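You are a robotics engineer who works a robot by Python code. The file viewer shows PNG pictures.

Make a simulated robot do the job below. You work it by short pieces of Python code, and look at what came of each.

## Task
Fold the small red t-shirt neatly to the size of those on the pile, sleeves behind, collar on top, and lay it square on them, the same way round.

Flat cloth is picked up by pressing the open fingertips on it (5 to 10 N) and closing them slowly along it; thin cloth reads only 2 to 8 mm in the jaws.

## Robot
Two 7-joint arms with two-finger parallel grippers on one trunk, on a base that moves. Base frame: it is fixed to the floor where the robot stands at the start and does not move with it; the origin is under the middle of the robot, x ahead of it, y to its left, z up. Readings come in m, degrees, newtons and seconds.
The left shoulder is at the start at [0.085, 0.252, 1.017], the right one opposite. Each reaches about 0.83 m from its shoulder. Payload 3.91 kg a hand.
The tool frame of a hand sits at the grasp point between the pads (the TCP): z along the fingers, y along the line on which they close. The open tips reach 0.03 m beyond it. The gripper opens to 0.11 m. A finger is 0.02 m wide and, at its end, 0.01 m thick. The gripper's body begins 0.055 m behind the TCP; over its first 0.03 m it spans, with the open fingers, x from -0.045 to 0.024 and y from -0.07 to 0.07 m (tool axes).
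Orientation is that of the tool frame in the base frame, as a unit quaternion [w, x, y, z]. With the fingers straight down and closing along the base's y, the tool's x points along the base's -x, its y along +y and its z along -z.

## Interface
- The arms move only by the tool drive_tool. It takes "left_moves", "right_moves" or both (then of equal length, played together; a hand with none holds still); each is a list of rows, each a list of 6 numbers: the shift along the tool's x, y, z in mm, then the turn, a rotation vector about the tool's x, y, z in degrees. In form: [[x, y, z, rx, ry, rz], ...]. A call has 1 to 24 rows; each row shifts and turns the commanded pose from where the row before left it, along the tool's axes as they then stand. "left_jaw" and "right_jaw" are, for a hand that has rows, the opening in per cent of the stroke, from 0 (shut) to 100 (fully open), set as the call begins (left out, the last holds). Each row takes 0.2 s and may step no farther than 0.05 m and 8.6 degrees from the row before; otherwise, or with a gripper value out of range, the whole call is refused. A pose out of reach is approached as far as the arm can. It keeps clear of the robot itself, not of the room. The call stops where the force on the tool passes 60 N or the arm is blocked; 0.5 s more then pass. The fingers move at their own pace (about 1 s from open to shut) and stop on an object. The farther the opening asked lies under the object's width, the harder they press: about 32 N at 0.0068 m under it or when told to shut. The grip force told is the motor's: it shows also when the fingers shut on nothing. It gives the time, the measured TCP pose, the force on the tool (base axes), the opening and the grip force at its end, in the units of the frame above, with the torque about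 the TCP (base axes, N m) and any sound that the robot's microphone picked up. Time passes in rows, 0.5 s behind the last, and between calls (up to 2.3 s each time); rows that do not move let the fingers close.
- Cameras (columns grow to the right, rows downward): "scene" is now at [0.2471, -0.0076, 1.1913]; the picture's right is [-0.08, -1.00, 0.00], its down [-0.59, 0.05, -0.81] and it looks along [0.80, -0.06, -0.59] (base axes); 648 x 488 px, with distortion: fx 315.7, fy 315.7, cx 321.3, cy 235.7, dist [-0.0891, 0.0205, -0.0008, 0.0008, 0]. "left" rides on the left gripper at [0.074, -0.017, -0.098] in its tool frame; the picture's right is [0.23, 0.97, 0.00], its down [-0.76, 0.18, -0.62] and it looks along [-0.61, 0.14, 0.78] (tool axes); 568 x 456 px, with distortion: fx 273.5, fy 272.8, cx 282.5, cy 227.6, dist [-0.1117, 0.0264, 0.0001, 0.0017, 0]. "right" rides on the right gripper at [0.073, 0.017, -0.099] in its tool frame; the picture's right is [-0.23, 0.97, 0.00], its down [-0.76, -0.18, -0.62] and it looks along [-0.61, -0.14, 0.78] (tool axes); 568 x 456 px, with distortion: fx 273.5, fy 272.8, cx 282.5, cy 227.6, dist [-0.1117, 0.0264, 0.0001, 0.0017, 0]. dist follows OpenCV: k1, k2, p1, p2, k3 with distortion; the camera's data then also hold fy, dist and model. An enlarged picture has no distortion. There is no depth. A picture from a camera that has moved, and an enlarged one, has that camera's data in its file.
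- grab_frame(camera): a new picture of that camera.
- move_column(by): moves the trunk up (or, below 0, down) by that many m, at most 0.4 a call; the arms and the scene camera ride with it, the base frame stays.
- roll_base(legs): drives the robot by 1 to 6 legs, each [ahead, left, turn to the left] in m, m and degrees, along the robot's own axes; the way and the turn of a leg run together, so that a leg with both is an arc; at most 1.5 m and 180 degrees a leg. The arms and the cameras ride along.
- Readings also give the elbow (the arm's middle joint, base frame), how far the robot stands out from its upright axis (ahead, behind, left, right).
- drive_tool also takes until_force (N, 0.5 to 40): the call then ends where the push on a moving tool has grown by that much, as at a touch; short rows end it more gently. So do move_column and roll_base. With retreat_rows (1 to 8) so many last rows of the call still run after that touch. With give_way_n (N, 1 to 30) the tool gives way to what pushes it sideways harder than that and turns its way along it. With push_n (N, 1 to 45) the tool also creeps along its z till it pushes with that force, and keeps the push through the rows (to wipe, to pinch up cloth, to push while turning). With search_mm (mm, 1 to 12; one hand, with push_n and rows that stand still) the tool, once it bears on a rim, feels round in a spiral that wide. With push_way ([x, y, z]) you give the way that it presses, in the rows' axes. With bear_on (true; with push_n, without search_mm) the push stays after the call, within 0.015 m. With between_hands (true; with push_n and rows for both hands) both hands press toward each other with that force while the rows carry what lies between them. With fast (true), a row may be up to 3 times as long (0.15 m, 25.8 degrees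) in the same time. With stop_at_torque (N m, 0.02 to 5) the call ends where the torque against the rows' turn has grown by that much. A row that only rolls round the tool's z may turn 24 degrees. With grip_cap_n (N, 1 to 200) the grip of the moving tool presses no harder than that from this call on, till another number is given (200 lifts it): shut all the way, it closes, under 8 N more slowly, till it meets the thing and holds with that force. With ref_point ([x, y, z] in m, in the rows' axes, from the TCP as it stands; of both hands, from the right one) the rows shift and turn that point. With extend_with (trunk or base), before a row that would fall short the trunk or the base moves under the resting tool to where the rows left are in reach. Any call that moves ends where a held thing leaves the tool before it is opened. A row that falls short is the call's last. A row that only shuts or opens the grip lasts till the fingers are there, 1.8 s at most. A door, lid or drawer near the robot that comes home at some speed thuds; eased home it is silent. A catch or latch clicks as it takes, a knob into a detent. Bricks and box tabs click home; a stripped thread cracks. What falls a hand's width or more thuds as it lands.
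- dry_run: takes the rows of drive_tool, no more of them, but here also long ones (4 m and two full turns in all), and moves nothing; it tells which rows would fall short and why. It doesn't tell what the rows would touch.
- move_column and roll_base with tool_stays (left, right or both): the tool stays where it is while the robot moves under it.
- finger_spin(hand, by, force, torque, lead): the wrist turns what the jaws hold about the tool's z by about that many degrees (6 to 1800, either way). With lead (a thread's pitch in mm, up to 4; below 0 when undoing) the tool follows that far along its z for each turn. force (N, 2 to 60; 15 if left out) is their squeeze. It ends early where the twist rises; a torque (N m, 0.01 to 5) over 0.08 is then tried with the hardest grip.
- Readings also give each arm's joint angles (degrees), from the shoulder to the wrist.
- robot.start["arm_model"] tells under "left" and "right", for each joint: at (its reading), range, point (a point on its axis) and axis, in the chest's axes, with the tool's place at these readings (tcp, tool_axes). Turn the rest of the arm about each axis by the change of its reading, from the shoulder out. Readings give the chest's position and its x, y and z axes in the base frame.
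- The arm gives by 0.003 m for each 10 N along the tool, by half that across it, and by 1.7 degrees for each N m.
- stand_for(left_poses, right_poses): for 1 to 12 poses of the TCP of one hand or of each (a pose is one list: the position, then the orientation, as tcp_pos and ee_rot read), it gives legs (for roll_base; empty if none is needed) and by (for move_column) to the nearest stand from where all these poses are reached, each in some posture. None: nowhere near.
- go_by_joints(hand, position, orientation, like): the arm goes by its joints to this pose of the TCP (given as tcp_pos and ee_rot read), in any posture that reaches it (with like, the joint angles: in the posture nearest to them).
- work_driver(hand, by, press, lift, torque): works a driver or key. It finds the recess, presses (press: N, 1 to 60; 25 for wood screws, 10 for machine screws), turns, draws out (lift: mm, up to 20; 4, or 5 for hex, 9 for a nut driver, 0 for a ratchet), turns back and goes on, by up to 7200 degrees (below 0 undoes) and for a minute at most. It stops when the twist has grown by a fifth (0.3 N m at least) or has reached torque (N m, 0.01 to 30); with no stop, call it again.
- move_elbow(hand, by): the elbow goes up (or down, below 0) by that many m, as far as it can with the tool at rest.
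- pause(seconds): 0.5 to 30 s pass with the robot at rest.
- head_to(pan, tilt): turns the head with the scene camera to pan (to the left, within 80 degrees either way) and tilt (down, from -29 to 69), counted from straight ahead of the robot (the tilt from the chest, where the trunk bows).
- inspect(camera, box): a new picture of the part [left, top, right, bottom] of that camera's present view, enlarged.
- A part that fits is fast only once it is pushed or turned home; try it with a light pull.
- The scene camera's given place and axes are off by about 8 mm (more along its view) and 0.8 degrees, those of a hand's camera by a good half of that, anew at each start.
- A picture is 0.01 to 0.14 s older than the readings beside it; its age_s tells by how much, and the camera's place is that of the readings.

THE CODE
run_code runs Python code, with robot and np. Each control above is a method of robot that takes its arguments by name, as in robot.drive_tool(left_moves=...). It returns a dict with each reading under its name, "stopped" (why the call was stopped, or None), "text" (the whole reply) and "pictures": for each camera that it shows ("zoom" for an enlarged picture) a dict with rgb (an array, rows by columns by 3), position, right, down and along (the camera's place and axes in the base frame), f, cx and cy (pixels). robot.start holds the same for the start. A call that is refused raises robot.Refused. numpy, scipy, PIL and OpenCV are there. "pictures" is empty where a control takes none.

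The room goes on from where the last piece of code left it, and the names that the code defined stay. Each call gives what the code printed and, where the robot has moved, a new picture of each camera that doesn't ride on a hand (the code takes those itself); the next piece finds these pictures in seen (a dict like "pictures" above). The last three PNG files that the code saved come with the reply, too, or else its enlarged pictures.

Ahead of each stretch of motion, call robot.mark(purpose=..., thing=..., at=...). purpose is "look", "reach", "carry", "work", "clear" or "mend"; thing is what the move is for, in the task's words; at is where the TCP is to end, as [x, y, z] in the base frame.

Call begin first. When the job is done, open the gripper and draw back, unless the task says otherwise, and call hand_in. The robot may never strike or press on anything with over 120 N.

Request:
begin()

```text
The code runs in /workdir/runs/start0.
time_s: 0.0
left_tcp_pos: [0.447, 0.1493, 1.0996]
left_ee_rot: [0.001, 0.004, 1.0, 0.002]
left_ft_force: [0.0, 0.0, 0.0]
left_wrist_torque: [0.0, 0.0, 0.0]
left_gripper_width: 0.1101
left_grip_force: 0.1
left_joint angles: [159.2, 33.8, -86.5, 98.1, -57.5, 107.2, -110.3]
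left_elbow: [0.326, 0.412, 1.184]
right_tcp_pos: [0.3321, -0.1577, 1.0606]
right_ee_rot: [0.0, 0.003, 1.0, 0.004]
right_ft_force: [0.0, 0.0, 0.0]
right_wrist_torque: [0.0, 0.0, 0.0]
right_gripper_width: 0.1101
right_grip_force: 0.1
right_joint angles: [156.6, 42.2, -76.8, 124.3, -50.1, 102.6, -90.0]
right_elbow: [0.3071, -0.4539, 1.1629]
trunk travel left (down, up): [-0.277, 0.238]
robot x, y, heading: [0.003, -0.001, 0.1]
stands out: [0.5, 0.32, 0.48, 0.52]
chest position: [0.0681, 0.0, 1.0281]
chest axes: [[0.8209, 0.0, -0.5711], [0.0, 1.0, 0.0], [0.5711, 0.0, 0.8209]]
head pan, tilt: [-4.6, 36.2]
at 0 s; pictures: scene
```

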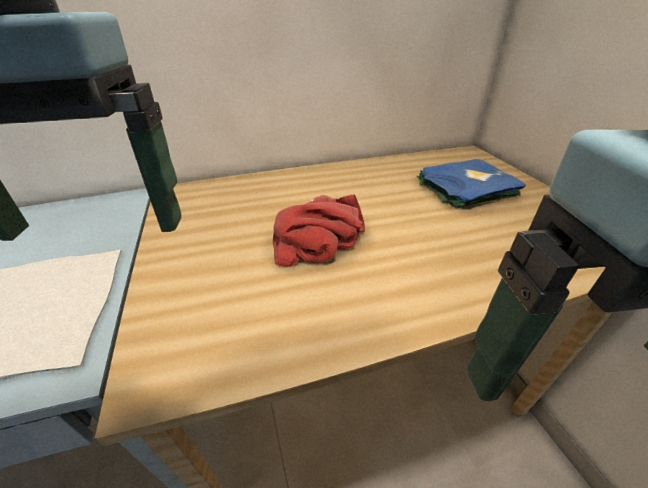

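```python
import cv2, os
from PIL import Image
print(robot.start.keys())
print(robot.start['arm_model'])
def save(p,name):
    Image.fromarray(p['rgb']).save(name)
r1=robot.inspect(camera='scene',box=[250,170,390,280]); z1=r1['pictures']['zoom']; save(z1,'a1.png')
r2=robot.inspect(camera='scene',box=[400,130,540,235]); z2=r2['pictures']['zoom']; save(z2,'a2.png')
print({k:v for k,v in z1.items() if k!='rgb'}, z1['rgb'].shape)
L=robot.grab_frame(camera='left')['pictures']['left']; R=robot.grab_frame(camera='right')['pictures']['right']
Image.fromarray(np.hstack([L['rgb'],R['rgb']])).save('a3.png')
print({k:v for k,v in L.items() if k!='rgb'})
S0=robot.start['pictures']['scene']
print({k:v for k,v in S0.items() if k!='rgb'})
```

```text
dict_keys(['stopped', 'text', 'time_s', 'left_tcp_pos', 'left_ee_rot', 'left_ft_force', 'left_wrist_torque', 'left_gripper_width', 'left_grip_force', 'left_joint angles', 'left_elbow', 'right_tcp_pos', 'right_ee_rot', 'right_ft_force', 'right_wrist_torque', 'right_gripper_width', 'right_grip_force', 'right_joint angles', 'right_elbow', 'trunk travel left (down, up)', 'robot x, y, heading', 'stands out', 'chest position', 'chest axes', 'head pan, tilt', 'pictures', 'arm_model'])
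{'left': {'at': [159.21, 33.78, -86.5, 98.14, -57.48, 107.2, -110.27], 'range': [[-66.0, 170.0], [-23.0, 147.0], [-147.0, 147.0], [2.0, 144.0], [-164.0, 164.0], [-115.0, 115.0], [-172.0, 172.0]], 'point': [[0.02, 0.182, 0.0], [0.02, 0.252, 0.0], [0.0495, 0.3075, 0.0776], [0.1224, 0.4122, 0.2748], [0.1412, 0.3367, 0.342], [0.1615, 0.1487, 0.4308], [0.193, 0.1489, 0.3857]], 'axis': [[0.0, -1.0, 0.0], [-0.9349, 0.0, 0.3549], [-0.295, -0.5561, -0.777], [0.9452, -0.0507, -0.3225], [-0.0968, 0.8999, -0.4252], [0.771, 0.3379, 0.5397], [-0.5726, -0.0029, 0.8198]], 'slides': [False, False, False, False, False, False, False], 'tcp': [0.2703, 0.1493, 0.275], 'tool_axes': [[-0.8198, 0.0091, -0.5726], [0.0058, 1.0, 0.0076], [0.5726, 0.0029, -0.8198]]}, 'right': {'at': [156.57, 42.22, -76.8, 124.29, -50.11, 102.59, -90.03], 'range': [[-66.0, 170.0], [-23.0, 147.0], [-147.0, 147.0], [2.0, 144.0], [-164.0, 164.0], [-115.0, 115.0], [-172.0, 172.0]], 'point': [[0.02, -0.182, 0.0], [0.02, -0.252, 0.0], [0.0494, -0.3191, 0.0678], [0.1195, -0.454, 0.2469], [0.1155, -0.3627, 0.2939], [0.0895, -0.1592, 0.3332], [0.121, -0.1588, 0.2881]], 'axis': [[0.0, -1.0, 0.0], [0.9176, 0.0, -0.3976], [0.2944, -0.672, 0.6795], [-0.9543, -0.1691, 0.2463], [-0.1241, 0.9743, 0.1882], [-0.8205, 0.0059, -0.5716], [0.5716, 0.0074, -0.8205]], 'slides': [False, False, False, False, False, False, False], 'tcp': [0.1981, -0.1578, 0.1773], 'tool_axes': [[-0.8205, 0.0054, -0.5716], [0.0002, 1.0, 0.0092], [0.5716, 0.0074, -0.8205]]}}
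{'position': array([ 0.2471, -0.0076,  1.1913]), 'right': array([-0.0799, -0.9968,  0.    ]), 'down': array([-0.5886,  0.0472, -0.807 ]), 'along': array([ 0.8045, -0.0645, -0.5905]), 'f': 1389.4, 'cx': 329.8, 'cy': 291.3, 'age_s': 0.1} (488, 648, 3)
{'position': array([0.3725, 0.1325, 1.1975]), 'right': array([-0.2176,  0.9761,  0.0028]), 'down': array([0.7621, 0.168 , 0.6254]), 'along': array([ 0.6099,  0.1382, -0.7804]), 'f': 273.5, 'cx': 282.5, 'cy': 227.6, 'fy': 272.8, 'dist': array([-1.117e-01,  2.640e-02,  1.000e-04,  1.700e-03,  0.000e+00]), 'model': 'radial', 'age_s': 0.106}
{'position': array([ 0.2471, -0.0076,  1.1913]), 'right': array([-0.0799, -0.9968,  0.    ]), 'down': array([-0.5886,  0.0472, -0.807 ]), 'along': array([ 0.8045, -0.0645, -0.5905]), 'f': 315.7, 'cx': 321.3, 'cy': 235.7, 'fy': 315.7, 'dist': array([-0.0891,  0.0205, -0.0008,  0.0008,  0.    ]), 'model': 'radial', 'age_s': 0.1}
at 0 s; pictures: a1.png, a2.png, a3.png
```

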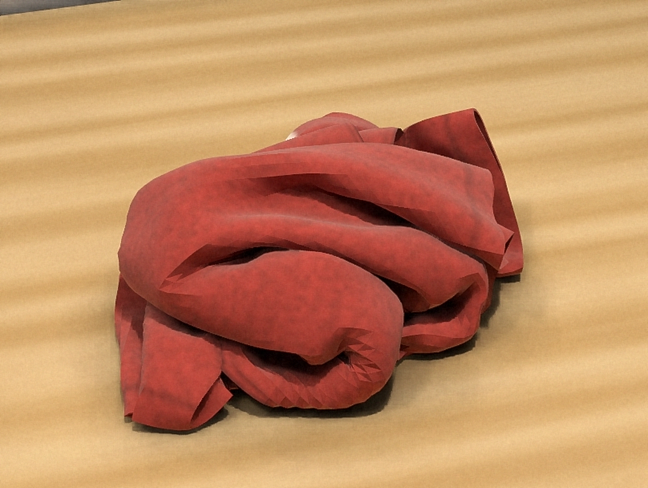

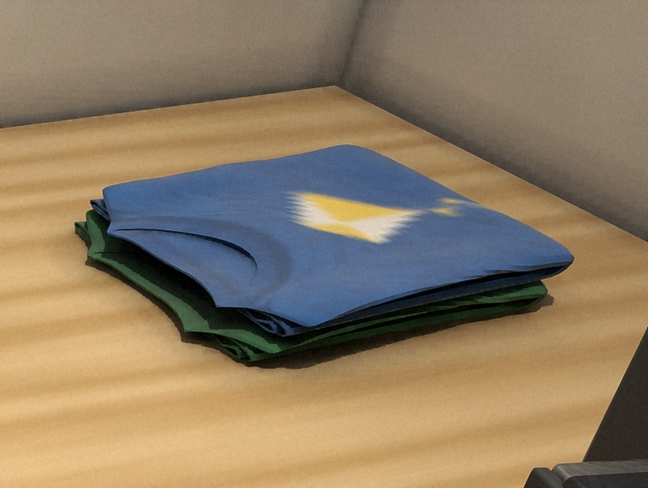

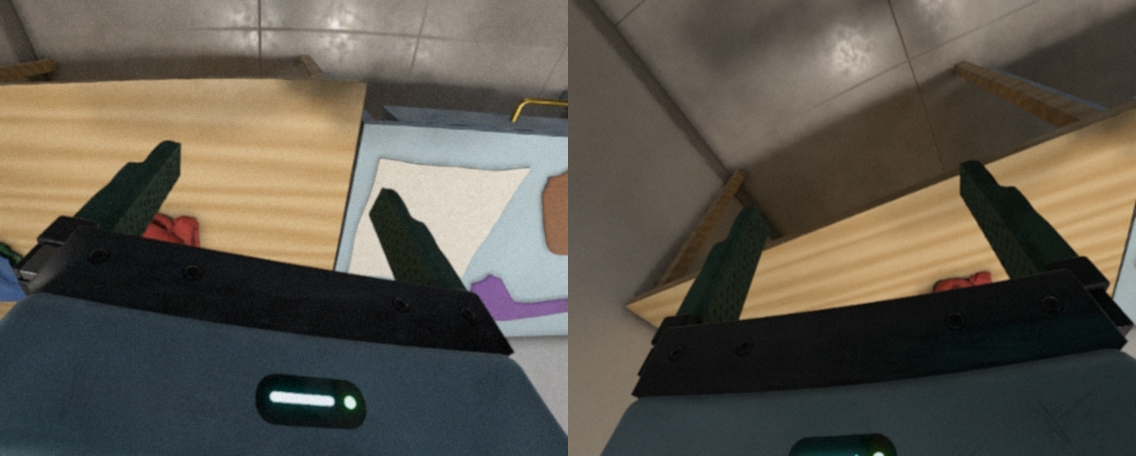

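```python
from scipy.spatial.transform import Rotation as Rot
def ray(p,u,v):
    K=np.array([[p['f'],0,p['cx']],[0,p.get('fy',p['f']),p['cy']],[0,0,1]])
    if 'dist' in p and p['dist'] is not None:
        xy=cv2.undistortPointsIter(np.array([[[u,v]]],float),K,np.array(p['dist'],float),None,None,(3,100,1e-9))[0,0]
    else: xy=np.array([(u-p['cx'])/p['f'],(v-p['cy'])/p['f']])
    d=xy[0]*np.array(p['right'])+xy[1]*np.array(p['down'])+np.array(p['along'])
    return np.array(p['position'],float), d/np.linalg.norm(d)
def onz(p,u,v,z):
    o,d=ray(p,u,v); return o+d*(z-o[2])/d[2]
def proj(p,X):
    X=np.atleast_2d(X)-np.array(p['position'])
    c=np.stack([X@np.array(p['right']),X@np.array(p['down']),X@np.array(p['along'])],1)
    x=c[:,0]/c[:,2]; y=c[:,1]/c[:,2]
    if 'dist' in p and p['dist'] is not None:
        k1,k2,p1,p2,k3=p['dist']; r2=x*x+y*y; f=1+k1*r2+k2*r2*r2+k3*r2**3
        x,y=x*f+2*p1*x*y+p2*(r2+2*x*x), y*f+p1*(r2+2*y*y)+2*p2*x*y
    return np.stack([p['f']*x+p['cx'],p.get('fy',p['f'])*y+p['cy']],1)
def tri(*obs):
    A=np.zeros((3,3));b=np.zeros(3);rs=[]
    for p,u,v in obs:
        o,d=ray(p,u,v);M=np.eye(3)-np.outer(d,d);A+=M;b+=M@o;rs.append((o,M))
    X=np.linalg.solve(A,b); return X,[round(float(np.linalg.norm(M@(X-o))),4) for o,M in rs]
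np.set_printoptions(precision=4,suppress=True,linewidth=160)
print(tri((S0,96,438),(L,365,83)))
print(tri((S0,121,250),(L,381,159)) , tri((S0,82,366),(L,381,159)))
print(tri((S0,605,267),(R,626-568,303)))
def big(p,name,s=2):
    Image.fromarray(cv2.resize(p['rgb'],None,fx=s,fy=s,interpolation=cv2.INTER_CUBIC)).save(name)
big(S0,'a1.png');big(L,'a2.png');big(R,'a3.png')
```

```text
(array([0.4195, 0.2697, 0.7588]), [0.0002, 0.0002])
(array([0.4382, 0.1707, 1.0448]), [0.0355, 0.0355]) (array([0.5319, 0.349 , 0.7491]), [0.0001, 0.0001])
(array([-0.1341,  0.5525,  1.5579]), [0.0153, 0.0153])
at 0 s; pictures: a1.png, a2.png, a3.png
```

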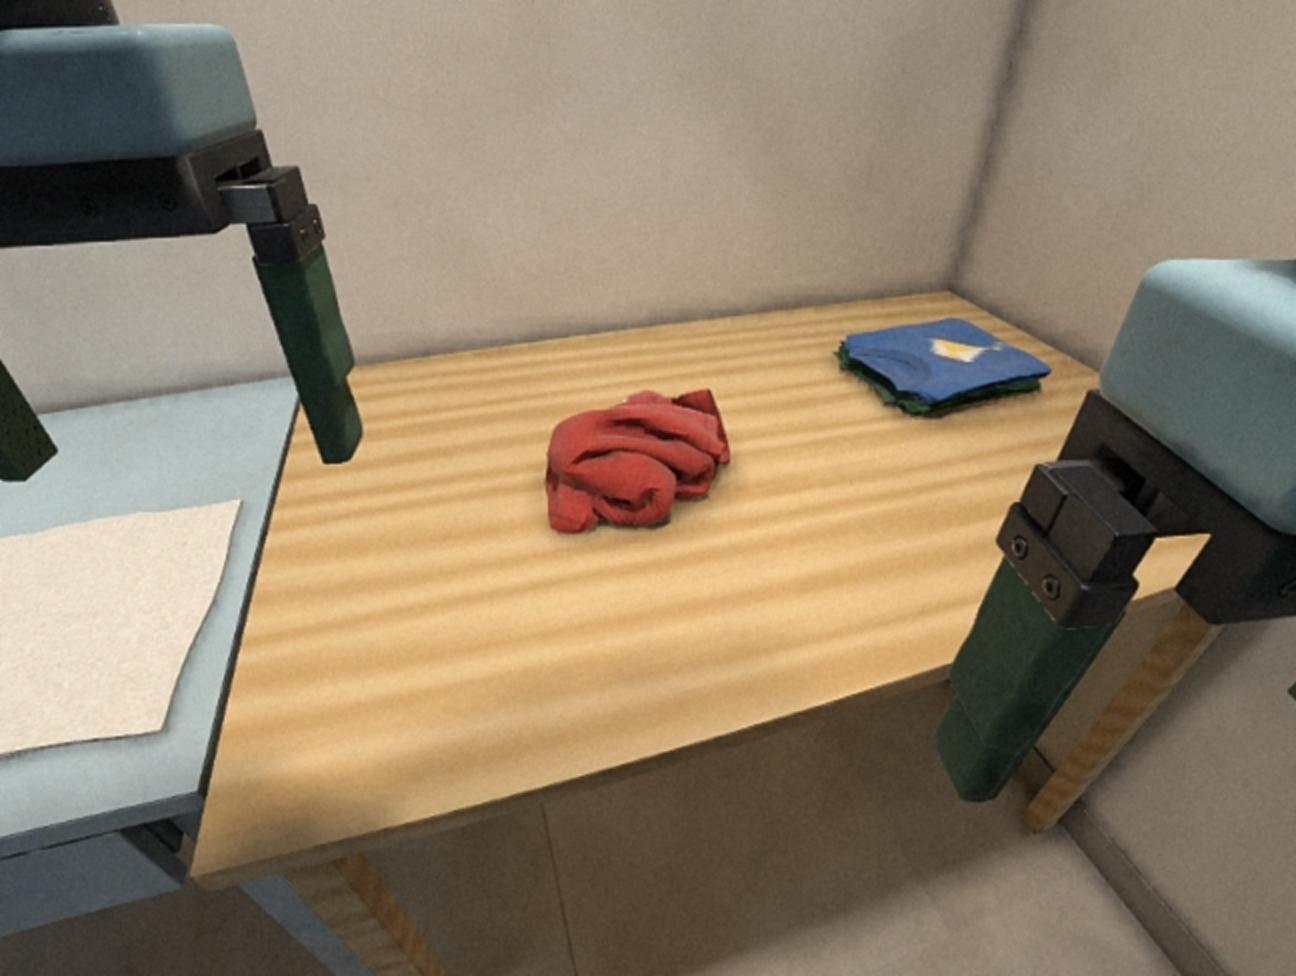

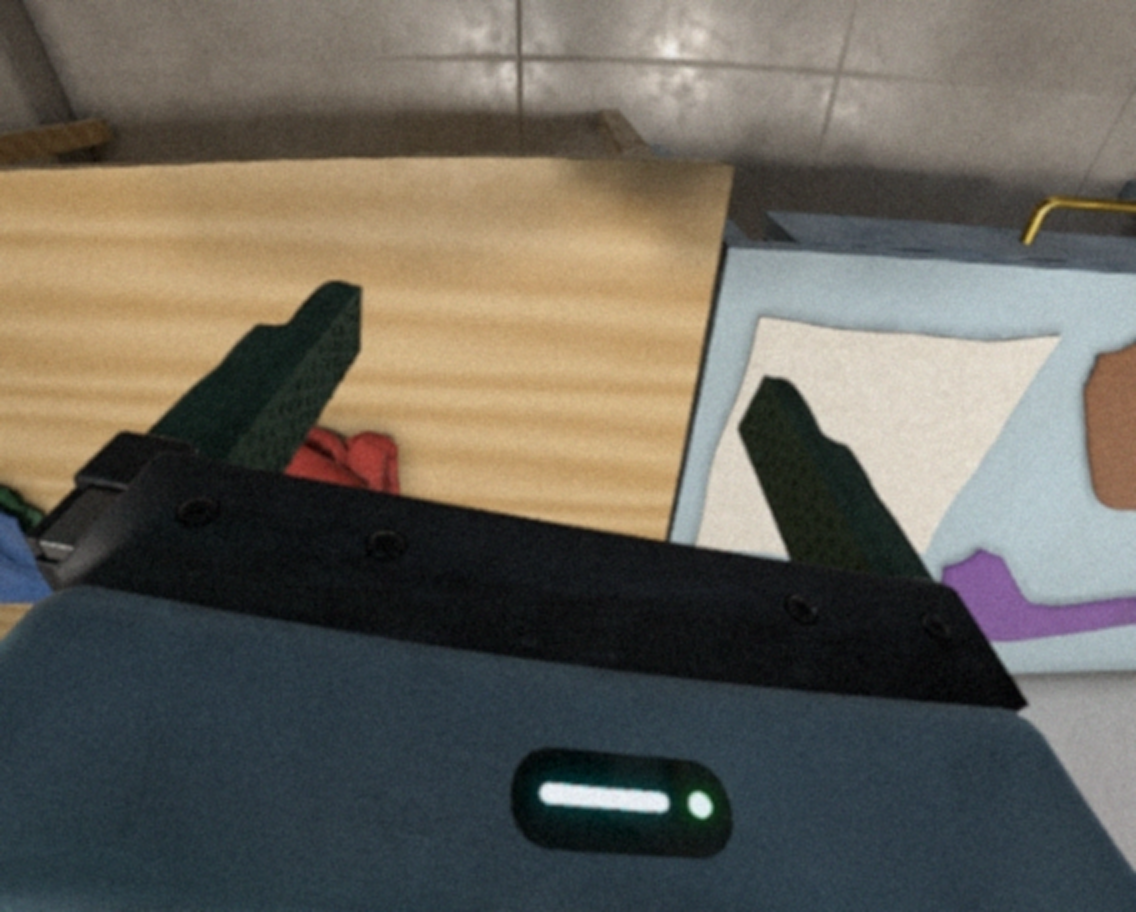

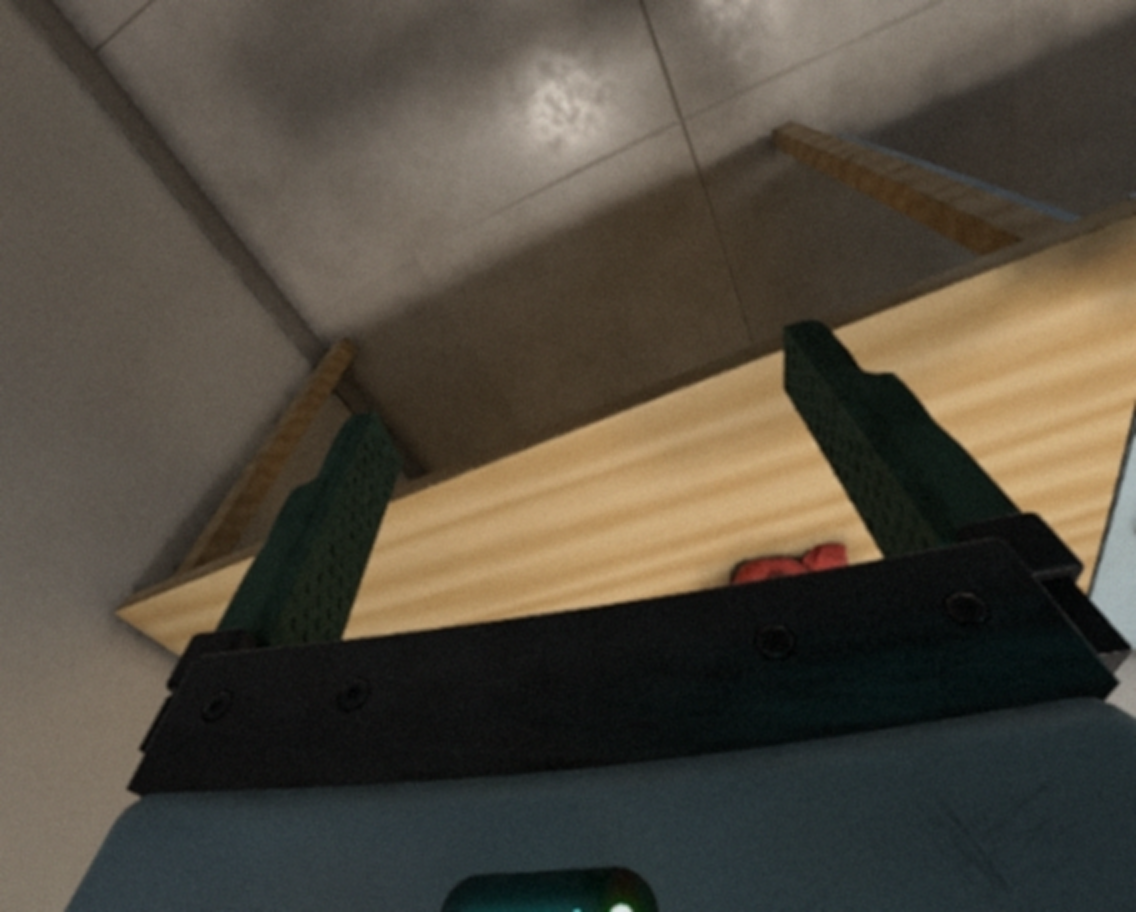

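```python
ZT=0.75
for n,uv in dict(nl=(96,438),fl=(148,186.5),fr=(474.5,146),nr=(605,267),ne=(470,333.5),ne2=(250,400)).items(): print(n,onz(S0,*uv,ZT))
print('R corner',onz(R,57,306,ZT), 'L',onz(L,367,83,ZT))
print('heap',[onz(z1,*uv,ZT+h) for uv,h in [((125,420),0),((185,432),0),((330,412),0),((520,275),0),((475,110),0.03),((330,115),0.03),((300,170),0.06)]])
for h in (0.02,0.03,0.04):
    P=np.array([onz(z2,*uv,ZT+h) for uv in [(103,188),(345,143),(574,260),(305,327),(108,232),(216,306)]])
    print(h,P,[np.linalg.norm(P[i]-P[(i+1)%4]) for i in range(4)])
P=np.array([onz(z2,*uv,ZT+0.004) for uv in [(76,228),(548,298),(245,365),(85,262),(184,340)]]);print(P)
def ortho(p,x0,x1,y0,y1,z,res=0.001,grid=0.05):
    # top view: up = +x, right = -y
    xs=np.arange(x1,x0,-res); ys=np.arange(y1,y0,-res)
    X,Y=np.meshgrid(xs,ys,indexing='ij')
    uv=proj(p,np.stack([X.ravel(),Y.ravel(),np.full(X.size,z)],1)).astype(np.float32)
    im=cv2.remap(p['rgb'],uv[:,0].reshape(X.shape),uv[:,1].reshape(X.shape),cv2.INTER_CUBIC)
    im=np.ascontiguousarray(im)
    if grid:
        ov=im.copy()
        for x in np.arange(np.ceil(x0/grid)*grid,x1,grid):
            r=int(round((x1-x)/res)); cv2.line(ov,(0,r),(im.shape[1],r),(255,255,255),1); cv2.putText(im,'%.2f'%x,(2,r-2),0,0.4,(0,0,0),1);cv2.putText(ov,'%.2f'%x,(2,r-2),0,0.4,(0,0,0),1)
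        for y in np.arange(np.ceil(y0/grid)*grid,y1,grid):
            c=int(round((y1-y)/res)); cv2.line(ov,(c,0),(c,im.shape[0]),(255,255,255),1); cv2.putText(im,'%.2f'%y,(c+2,12),0,0.4,(0,0,0),1);cv2.putText(ov,'%.2f'%y,(c+2,12),0,0.4,(0,0,0),1)
        im=cv2.addWeighted(im,0.7,ov,0.3,0)
    return im
Image.fromarray(ortho(S0,0.3,1.5,-1.1,0.5,ZT,0.0015,0.1)).save('a1.png')
Image.fromarray(ortho(z2,0.8,1.25,-0.85,-0.35,ZT+0.03,0.0007,0.05)).save('a2.png')
```

```text
nl [0.4229 0.2755 0.75  ]
fl [1.1503 0.4629 0.75  ]
fr [ 1.4101 -0.7214  0.75  ]
nr [ 0.6809 -0.6699  0.75  ]
ne [ 0.5481 -0.2845  0.75  ]
ne2 [0.4659 0.0756 0.75  ]
R corner [ 0.6961 -0.8795  0.75  ] L [0.4199 0.2753 0.75  ]
heap [array([0.7524, 0.05  , 0.75  ]), array([0.7416, 0.0214, 0.75  ]), array([ 0.7504, -0.048 ,  0.75  ]), array([ 0.8551, -0.1606,  0.75  ]), array([ 0.9871, -0.1558,  0.78  ]), array([ 0.9879, -0.0671,  0.78  ]), array([ 0.8759, -0.0422,  0.81  ])]
0.02 [[ 1.1669 -0.4135  0.77  ]
 [ 1.2358 -0.6354  0.77  ]
 [ 1.027  -0.6908  0.77  ]
 [ 0.9536 -0.4675  0.77  ]
 [ 1.094  -0.3916  0.77  ]
 [ 0.9841 -0.4233  0.77  ]] [np.float64(0.23228632880342565), np.float64(0.21602051964662644), np.float64(0.23513273962198925), np.float64(0.22004476634409942)]
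0.03 [[ 1.145  -0.4039  0.78  ]
 [ 1.2123 -0.6205  0.78  ]
 [ 1.0085 -0.6746  0.78  ]
 [ 0.9368 -0.4566  0.78  ]
 [ 1.0739 -0.3824  0.78  ]
 [ 0.9666 -0.4134  0.78  ]] [np.float64(0.2267727677114856), np.float64(0.2108930446965521), np.float64(0.22955161596611479), np.float64(0.2148217716528083)]
0.04 [[ 1.1232 -0.3943  0.79  ]
 [ 1.1888 -0.6056  0.79  ]
 [ 0.99   -0.6584  0.79  ]
 [ 0.92   -0.4456  0.79  ]
 [ 1.0538 -0.3733  0.79  ]
 [ 0.9491 -0.4036  0.79  ]] [np.float64(0.2212592066195459), np.float64(0.20576556974647792), np.float64(0.22397049231024038), np.float64(0.2095987769615171)]
[[ 1.1345 -0.3851  0.754 ]
 [ 1.0051 -0.665   0.754 ]
 [ 0.9378 -0.4262  0.754 ]
 [ 1.0811 -0.3737  0.754 ]
 [ 0.9705 -0.4006  0.754 ]]
at 0 s; pictures: a1.png, a2.png
```

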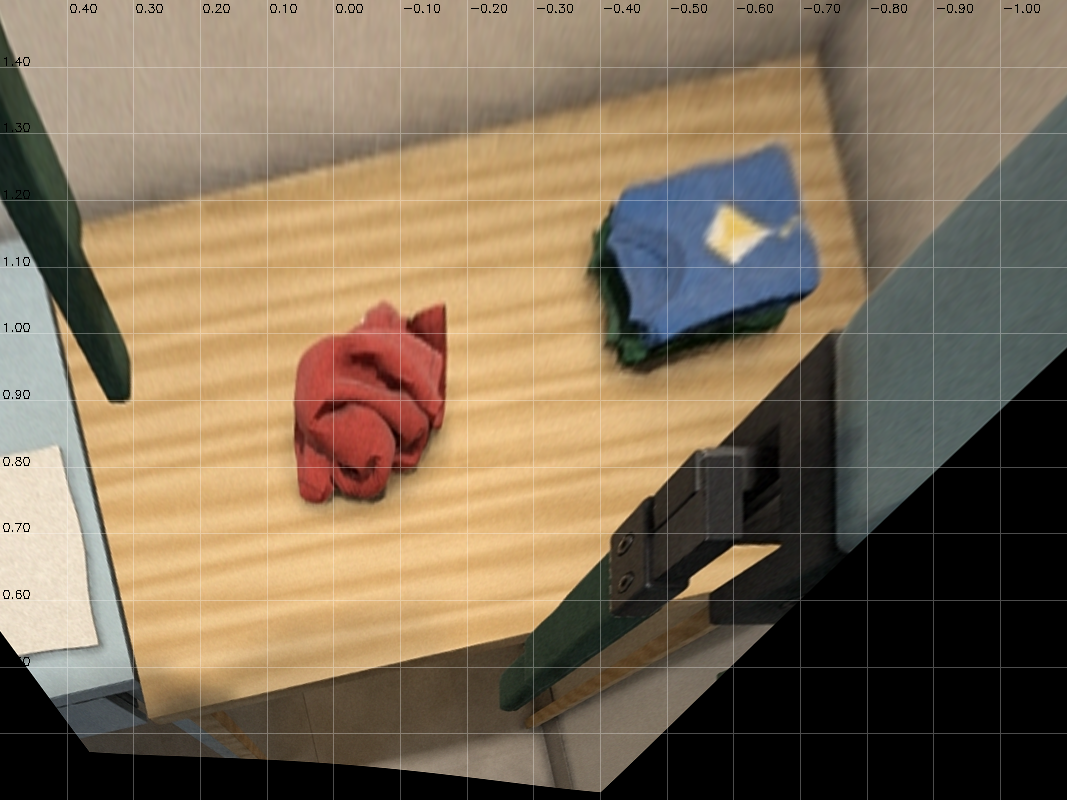

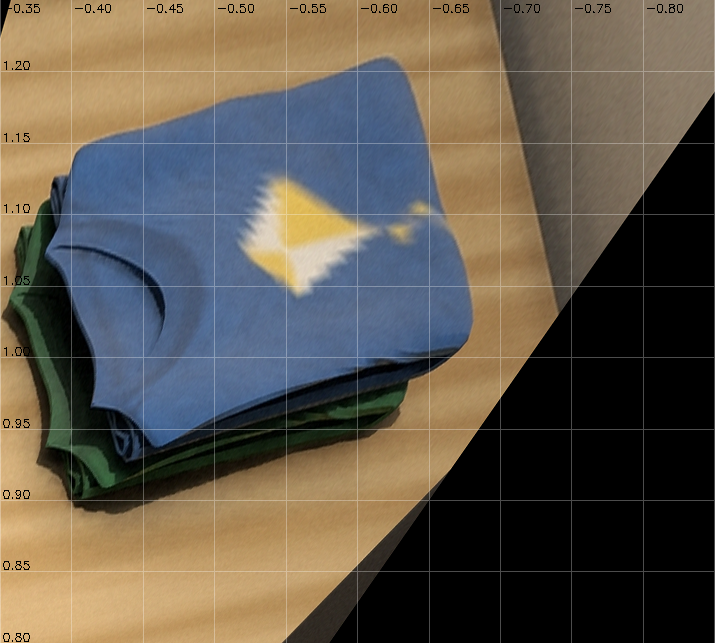

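```python
TH=np.radians(13.4); T0=np.array([0.421,0.275,0.0])
RT=Rot.from_euler('z',TH).as_matrix()
def W(u,v,z): return T0+RT@np.array([u,v,0])+np.array([0,0,z])
def U(X): 
    X=np.asarray(X,float); return (X-T0)@RT
RD=np.diag([-1.,1,-1])
def ori(yaw=0,pitch=0,roll=0):
    # table frame: yaw about z; pitch>0 points the fingers away from the robot (before yaw); roll>0 points them to the left
    return RT@Rot.from_euler('z',yaw,degrees=True).as_matrix()@Rot.from_euler('y',-pitch,degrees=True).as_matrix()@Rot.from_euler('x',roll,degrees=True).as_matrix()@RD
def quat(M):
    q=Rot.from_matrix(M).as_quat(); return [float(q[3]),float(q[0]),float(q[1]),float(q[2])]
def mat(q): return Rot.from_quat([q[1],q[2],q[3],q[0]]).as_matrix()
def pose(p,M): return [float(x) for x in p]+quat(M)
for um in (0.4,0.5,0.55,0.6,0.7):
    r=robot.stand_for(left_poses=[pose(W(um,-0.25,0.78),ori()),pose(W(0.1,-0.25,0.78),ori())],right_poses=[pose(W(um,-0.55,0.78),ori()),pose(W(0.1,-0.55,0.78),ori())])
    print(um,r['text'])
print(U([0,0,0]))
```

```text
0.4 legs: [[0.45, -0.15, 0.0], [0.0, 0.0, 15.0]]
by: 0.2
0.5 legs: [[0.45, -0.15, 0.0], [0.0, 0.0, 15.0]]
by: 0.2
0.55 legs: None
by: None
0.6 legs: None
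by: None
0.7 legs: None
by: None
[-0.4733 -0.1699  0.    ]
at 0 s; pictures: scene
```

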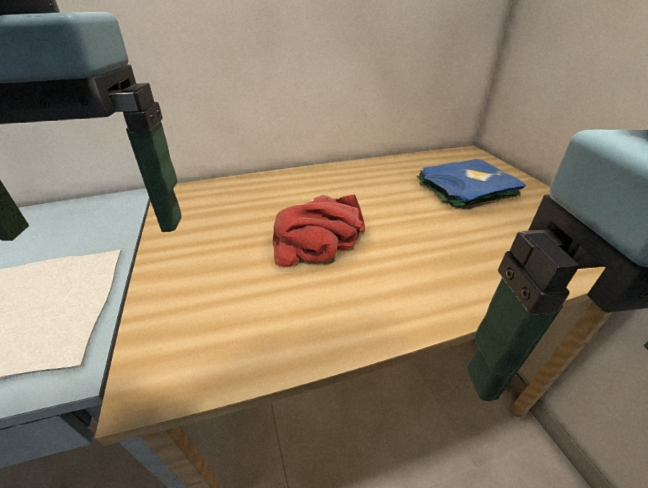

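```python
for um,pt in ((0.2,0),(0.3,0),(0.35,0),(0.4,0),(0.45,0),(0.5,0),(0.52,0),(0.55,20),(0.6,30),(0.65,40)):
    r=robot.stand_for(left_poses=[pose(W(um,-0.25,0.78),ori(0,pt))],right_poses=[pose(W(um,-0.55,0.78),ori(0,pt))])
    print(um,pt,r['text'].replace('\n',' '), U([*r['legs'][0][:2],0]) if r.get('legs') else '')
r=robot.stand_for(left_poses=[pose(W(0.53,-0.82,0.81),ori(0,0))],right_poses=[pose(W(0.36,-0.82,0.81),ori(0,0))]);print(r['text'])
r=robot.stand_for(left_poses=[pose(W(0.45,-0.82,0.81),ori(0,0))],right_poses=[pose(W(0.45,-1.04,0.81),ori(0,0))]);print(r['text'])
```

```text
0.2 0 legs: [[0.15, 0.0, 0.0]] by: 0.0 [-0.3274 -0.2047  0.    ]
0.3 0 legs: [[0.225, 0.0, 0.0]] by: -0.1 [-0.2544 -0.2221  0.    ]
0.35 0 legs: [[0.3, -0.075, 0.0]] by: -0.1 [-0.1988 -0.3124  0.    ]
0.4 0 legs: [[0.375, -0.075, 0.0]] by: 0.0 [-0.1259 -0.3298  0.    ]
0.45 0 legs: [[0.45, -0.225, 0.0], [0.0, 0.0, 15.0]] by: 0.0 [-0.0877 -0.4931  0.    ]
0.5 0 legs: [[0.45, -0.225, 0.0], [0.0, 0.0, 15.0]] by: 0.0 [-0.0877 -0.4931  0.    ]
0.52 0 legs: [[0.45, -0.225, 0.0], [0.0, 0.0, 15.0]] by: 0.0 [-0.0877 -0.4931  0.    ]
0.55 20 legs: [[0.45, -0.225, 0.0], [0.0, 0.0, 15.0]] by: 0.0 [-0.0877 -0.4931  0.    ]
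0.6 30 legs: [[0.45, -0.225, 0.0], [0.0, 0.0, 15.0]] by: 0.0 [-0.0877 -0.4931  0.    ]
0.65 40 legs: [[0.45, -0.225, 0.0], [0.0, 0.0, 15.0]] by: 0.0 [-0.0877 -0.4931  0.    ]
legs: [[0.525, -0.45, 0.0]]
by: 0.1
legs: [[0.525, -0.45, 0.0]]
by: 0.1
at 0 s; pictures: scene
```

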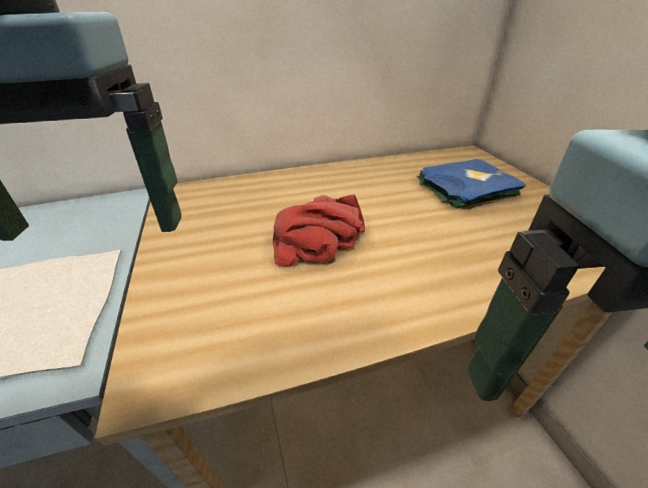

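```python
ST=robot.start
def upd(r,show=True):
    global ST
    ST=r
    if show:
        s='t=%.1f stopped=%s'%(r['time_s'],r['stopped'])
        for h in ('left','right'):
            s+='\n %s U=%s F=%s w=%.4f g=%.1f q=%s'%(h,U(r[h+'_tcp_pos']),r[h+'_ft_force'],r[h+'_gripper_width'],r[h+'_grip_force'],r[h+'_joint angles'])
        print(s)
    return r
robot.mark(purpose='reach',thing='small red t-shirt',at=[0.86,-0.04,0.95])
r=upd(robot.move_column(by=0.15)); print(r['text'])
tg=W(-0.13,-0.42,0)[:2]-np.array([0.003,-0.001]); a=Rot.from_euler('z',-6.75,degrees=True).as_matrix()[:2,:2]@tg
r=upd(robot.roll_base(legs=[[float(a[0]),float(a[1]),13.3]])); print(r['text'])
```

```text
t=2.5 stopped=None
 left U=[-0.0031 -0.1288  1.2484] F=[0.2, -0.1, -0.1] w=0.1101 g=0.1 q=[138.8, 30.6, -75.8, 92.0, -65.5, 114.7, -110.9]
 right U=[-0.1862 -0.4009  1.21  ] F=[-0.1, -0.1, 0.3] w=0.1101 g=0.2 q=[128.7, 36.7, -60.0, 119.7, -57.5, 115.3, -85.8]
time_s: 2.5
left_tcp_pos: [0.4478, 0.149, 1.2484]
left_ee_rot: [0.0, 0.004, 1.0, 0.001]
left_ft_force: [0.2, -0.1, -0.1]
left_wrist_torque: [0.0, 0.04, 0.0]
left_gripper_width: 0.1101
left_grip_force: 0.1
left_joint angles: [138.8, 30.6, -75.8, 92.0, -65.5, 114.7, -110.9]
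left_elbow: [0.3271, 0.3958, 1.2991]
right_tcp_pos: [0.3328, -0.1581, 1.21]
right_ee_rot: [-0.001, 0.003, 1.0, 0.003]
right_ft_force: [-0.1, -0.1, 0.3]
right_wrist_torque: [0.01, -0.02, -0.01]
right_gripper_width: 0.1101
right_grip_force: 0.2
right_joint angles: [128.7, 36.7, -60.0, 119.7, -57.5, 115.3, -85.8]
right_elbow: [0.3251, -0.4301, 1.2519]
trunk travel left (down, up): [-0.427, 0.088]
robot x, y, heading: [0.003, -0.001, 0.1]
stands out: [0.5, 0.28, 0.47, 0.5]
chest position: [0.0384, -0.0, 1.1737]
chest axes: [[0.9143, 0.0, -0.4051], [0.0, 1.0, 0.0], [0.4051, 0.0, 0.9143]]
head pan, tilt: [-4.6, 36.2]
t=5.2 stopped=None
 left U=[ 0.3113 -0.2682  1.2501] F=[-0.1, -0.2, 0.3] w=0.1101 g=0.1 q=[138.9, 30.6, -75.7, 92.1, -65.5, 114.8, -110.8]
 right U=[ 0.1948 -0.5749  1.2109] F=[-0.3, 0.0, -0.1] w=0.1101 g=0.0 q=[128.8, 36.7, -60.0, 119.7, -57.5, 115.3, -85.8]
time_s: 5.2
left_tcp_pos: [0.786, 0.0862, 1.2501]
left_ee_rot: [0.002, -0.11, 0.994, 0.0]
left_ft_force: [-0.1, -0.2, 0.3]
left_wrist_torque: [0.03, 0.02, 0.0]
left_gripper_width: 0.1101
left_grip_force: 0.1
left_joint angles: [138.9, 30.6, -75.7, 92.1, -65.5, 114.8, -110.8]
left_elbow: [0.614, 0.2992, 1.2999]
right_tcp_pos: [0.7437, -0.2391, 1.2109]
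right_ee_rot: [0.001, -0.112, 0.994, 0.003]
right_ft_force: [-0.3, 0.0, -0.1]
right_wrist_torque: [0.0, -0.03, 0.0]
right_gripper_width: 0.1101
right_grip_force: 0.0
right_joint angles: [128.8, 36.7, -60.0, 119.7, -57.5, 115.3, -85.8]
right_elbow: [0.8009, -0.5059, 1.253]
trunk travel left (down, up): [-0.427, 0.088]
robot x, y, heading: [0.3853, -0.1604, 13.0]
stands out: [0.5, 0.28, 0.47, 0.5]
chest position: [0.4218, -0.1523, 1.1738]
chest axes: [[0.891, 0.2078, -0.4036], [-0.2273, 0.9738, -0.0006], [0.3929, 0.0923, 0.9149]]
head pan, tilt: [-4.6, 36.2]
at 5 s; pictures: scene
```

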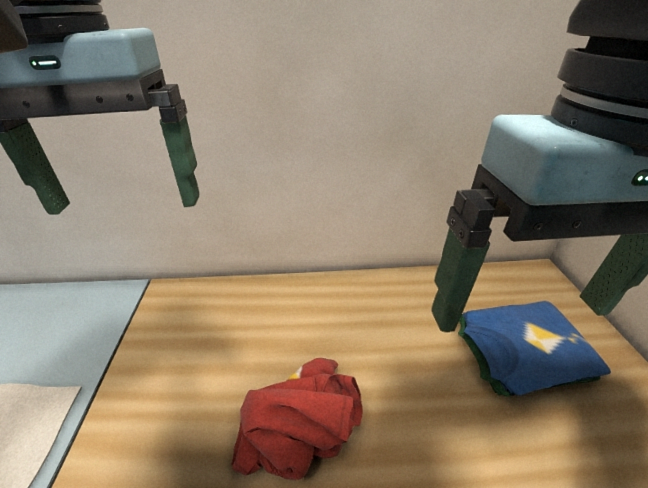

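```python
robot.mark(purpose='look',thing='small red t-shirt',at=ST['left_tcp_pos'])
r=upd(robot.head_to(pan=0,tilt=62))
def grab(c): return robot.grab_frame(camera=c)['pictures'][c]
def zoom(c,box): return robot.inspect(camera=c,box=[int(b) for b in box])['pictures']['zoom']
def zoom_at(c,X,half=80,p=None):
    p=p or grab(c); u,v=proj(p,X)[0]; H,Wd=p['rgb'].shape[:2]; hw=half*Wd/H
    u=np.clip(u,hw,Wd-hw); v=np.clip(v,half,H-half)
    return zoom(c,[u-hw,v-half,u+hw,v+half])
def rot180(im): return np.ascontiguousarray(im[::-1,::-1])
S1=grab('scene');L1=grab('left');R1=grab('right')
print({k:v for k,v in S1.items() if k!='rgb'})
zs=zoom_at('scene',[0.86,-0.04,0.78],75,S1); big(zs,'a1.png')
zl=zoom_at('left',[0.86,-0.04,0.78],85,L1); zr=zoom_at('right',[0.86,-0.04,0.78],85,R1)
Image.fromarray(np.hstack([L1['rgb'],R1['rgb']])).save('a2.png')
Image.fromarray(np.hstack([zl['rgb'],zr['rgb']])).save('a3.png')
```

```text
t=6.4 stopped=None
 left U=[ 0.3134 -0.2695  1.2496] F=[0.3, -0.2, 0.0] w=0.1101 g=0.0 q=[138.9, 30.6, -75.7, 92.1, -65.5, 114.8, -110.8]
 right U=[ 0.197  -0.5762  1.2106] F=[0.2, 0.0, -0.1] w=0.1101 g=0.1 q=[128.8, 36.7, -60.0, 119.7, -57.5, 115.3, -85.8]
{'position': array([ 0.5626, -0.1227,  1.3236]), 'right': array([ 0.2016, -0.9795,  0.    ]), 'down': array([-0.7911, -0.1628, -0.5897]), 'along': array([ 0.5776,  0.1189, -0.8076]), 'f': 315.7, 'cx': 321.3, 'cy': 235.7, 'fy': 315.7, 'dist': array([-0.0891,  0.0205, -0.0008,  0.0008,  0.    ]), 'model': 'radial', 'age_s': 0.087}
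at 6 s; pictures: scene, a1.png, a2.png, a3.png
```

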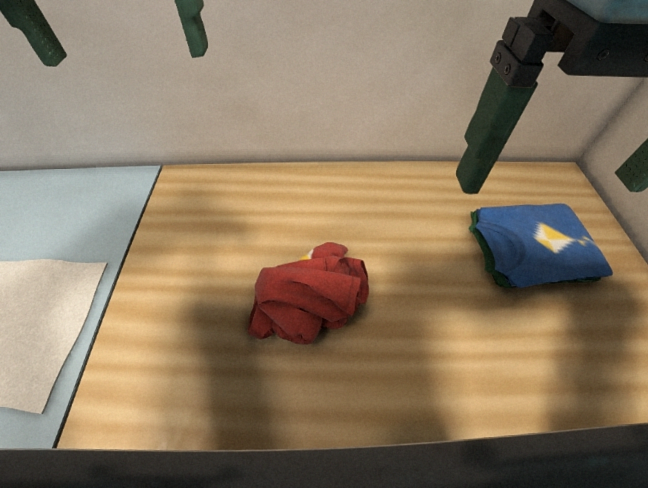

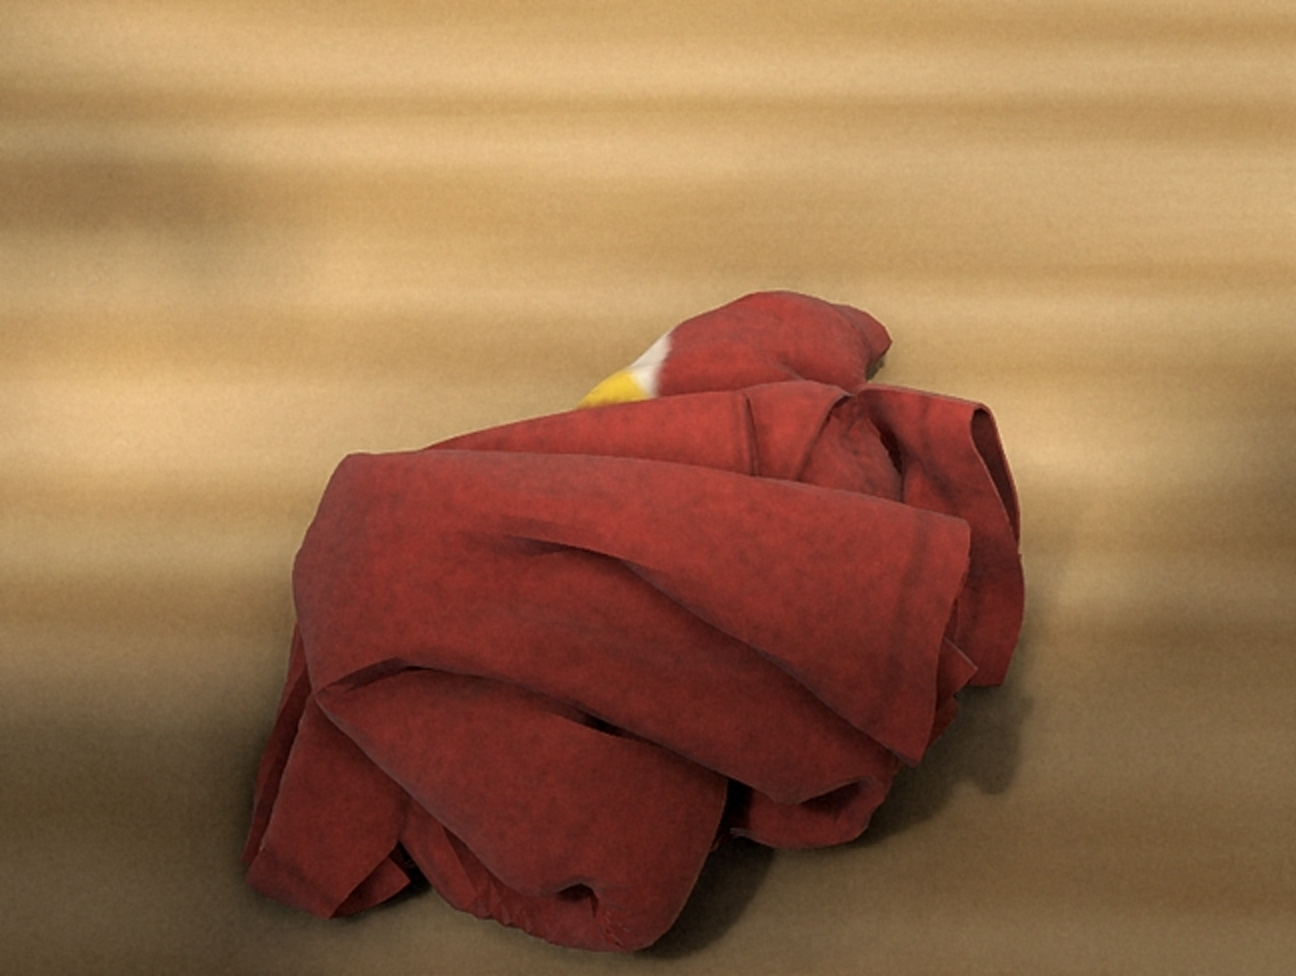

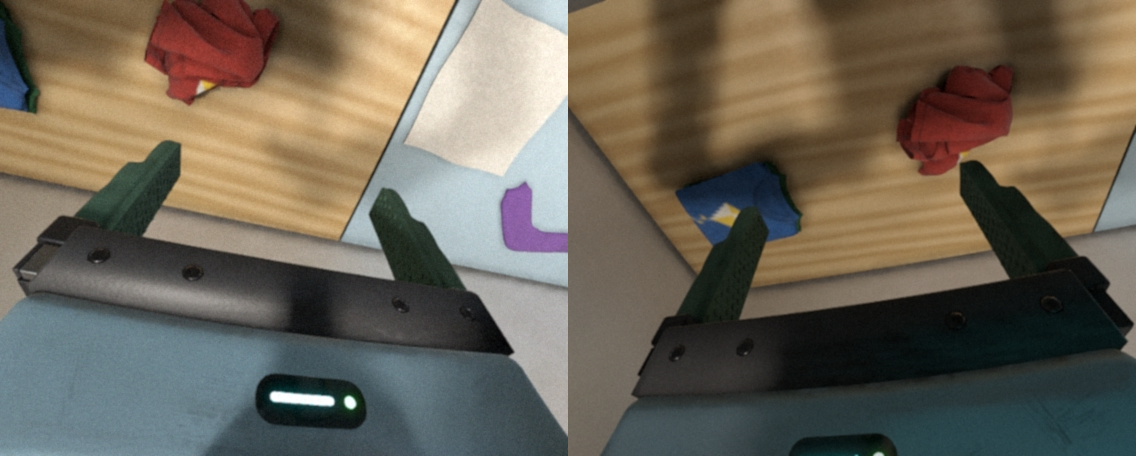

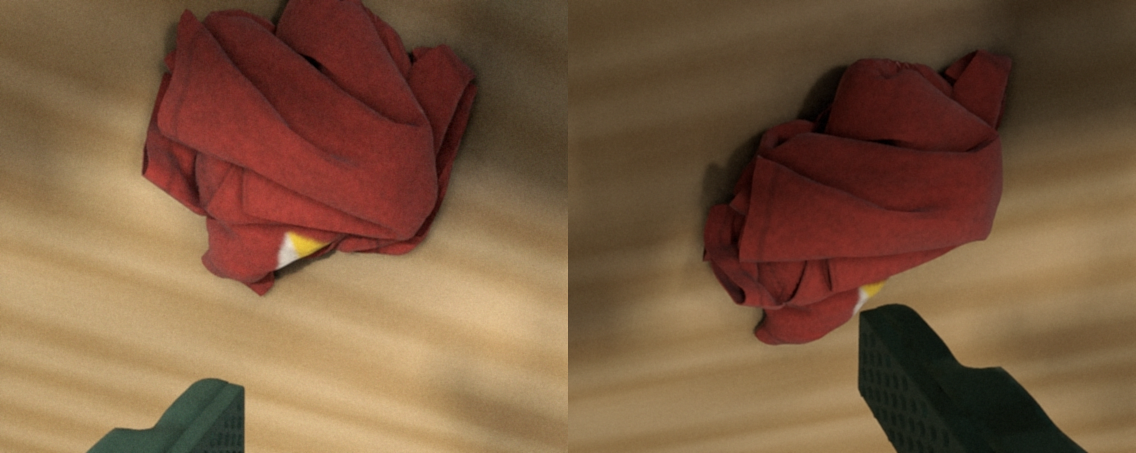

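```python
za=zoom('scene',[300,235,390,303]); zb=zoom('scene',[300,275,390,343]); zc=zoom('scene',[235,285,325,353]); zd=zoom('scene',[235,235,325,303])
def gam(im,g=0.7): return (255*(im/255.)**g).astype(np.uint8)
Image.fromarray(gam(np.vstack([np.hstack([zd['rgb'],za['rgb']]),np.hstack([zc['rgb'],zb['rgb']])]))).save('a1.png')
zl=zoom('left',[130,10,250,106]); zr=zoom('right',[315,85,430,177])
Image.fromarray(gam(np.hstack([rot180(zl['rgb']),rot180(zr['rgb'])]))).save('a2.png')
zp=zoom('scene',[455,185,625,313]); big(zp,'a3.png')
```

```text
at 6 s; pictures: a1.png, a2.png, a3.png
```

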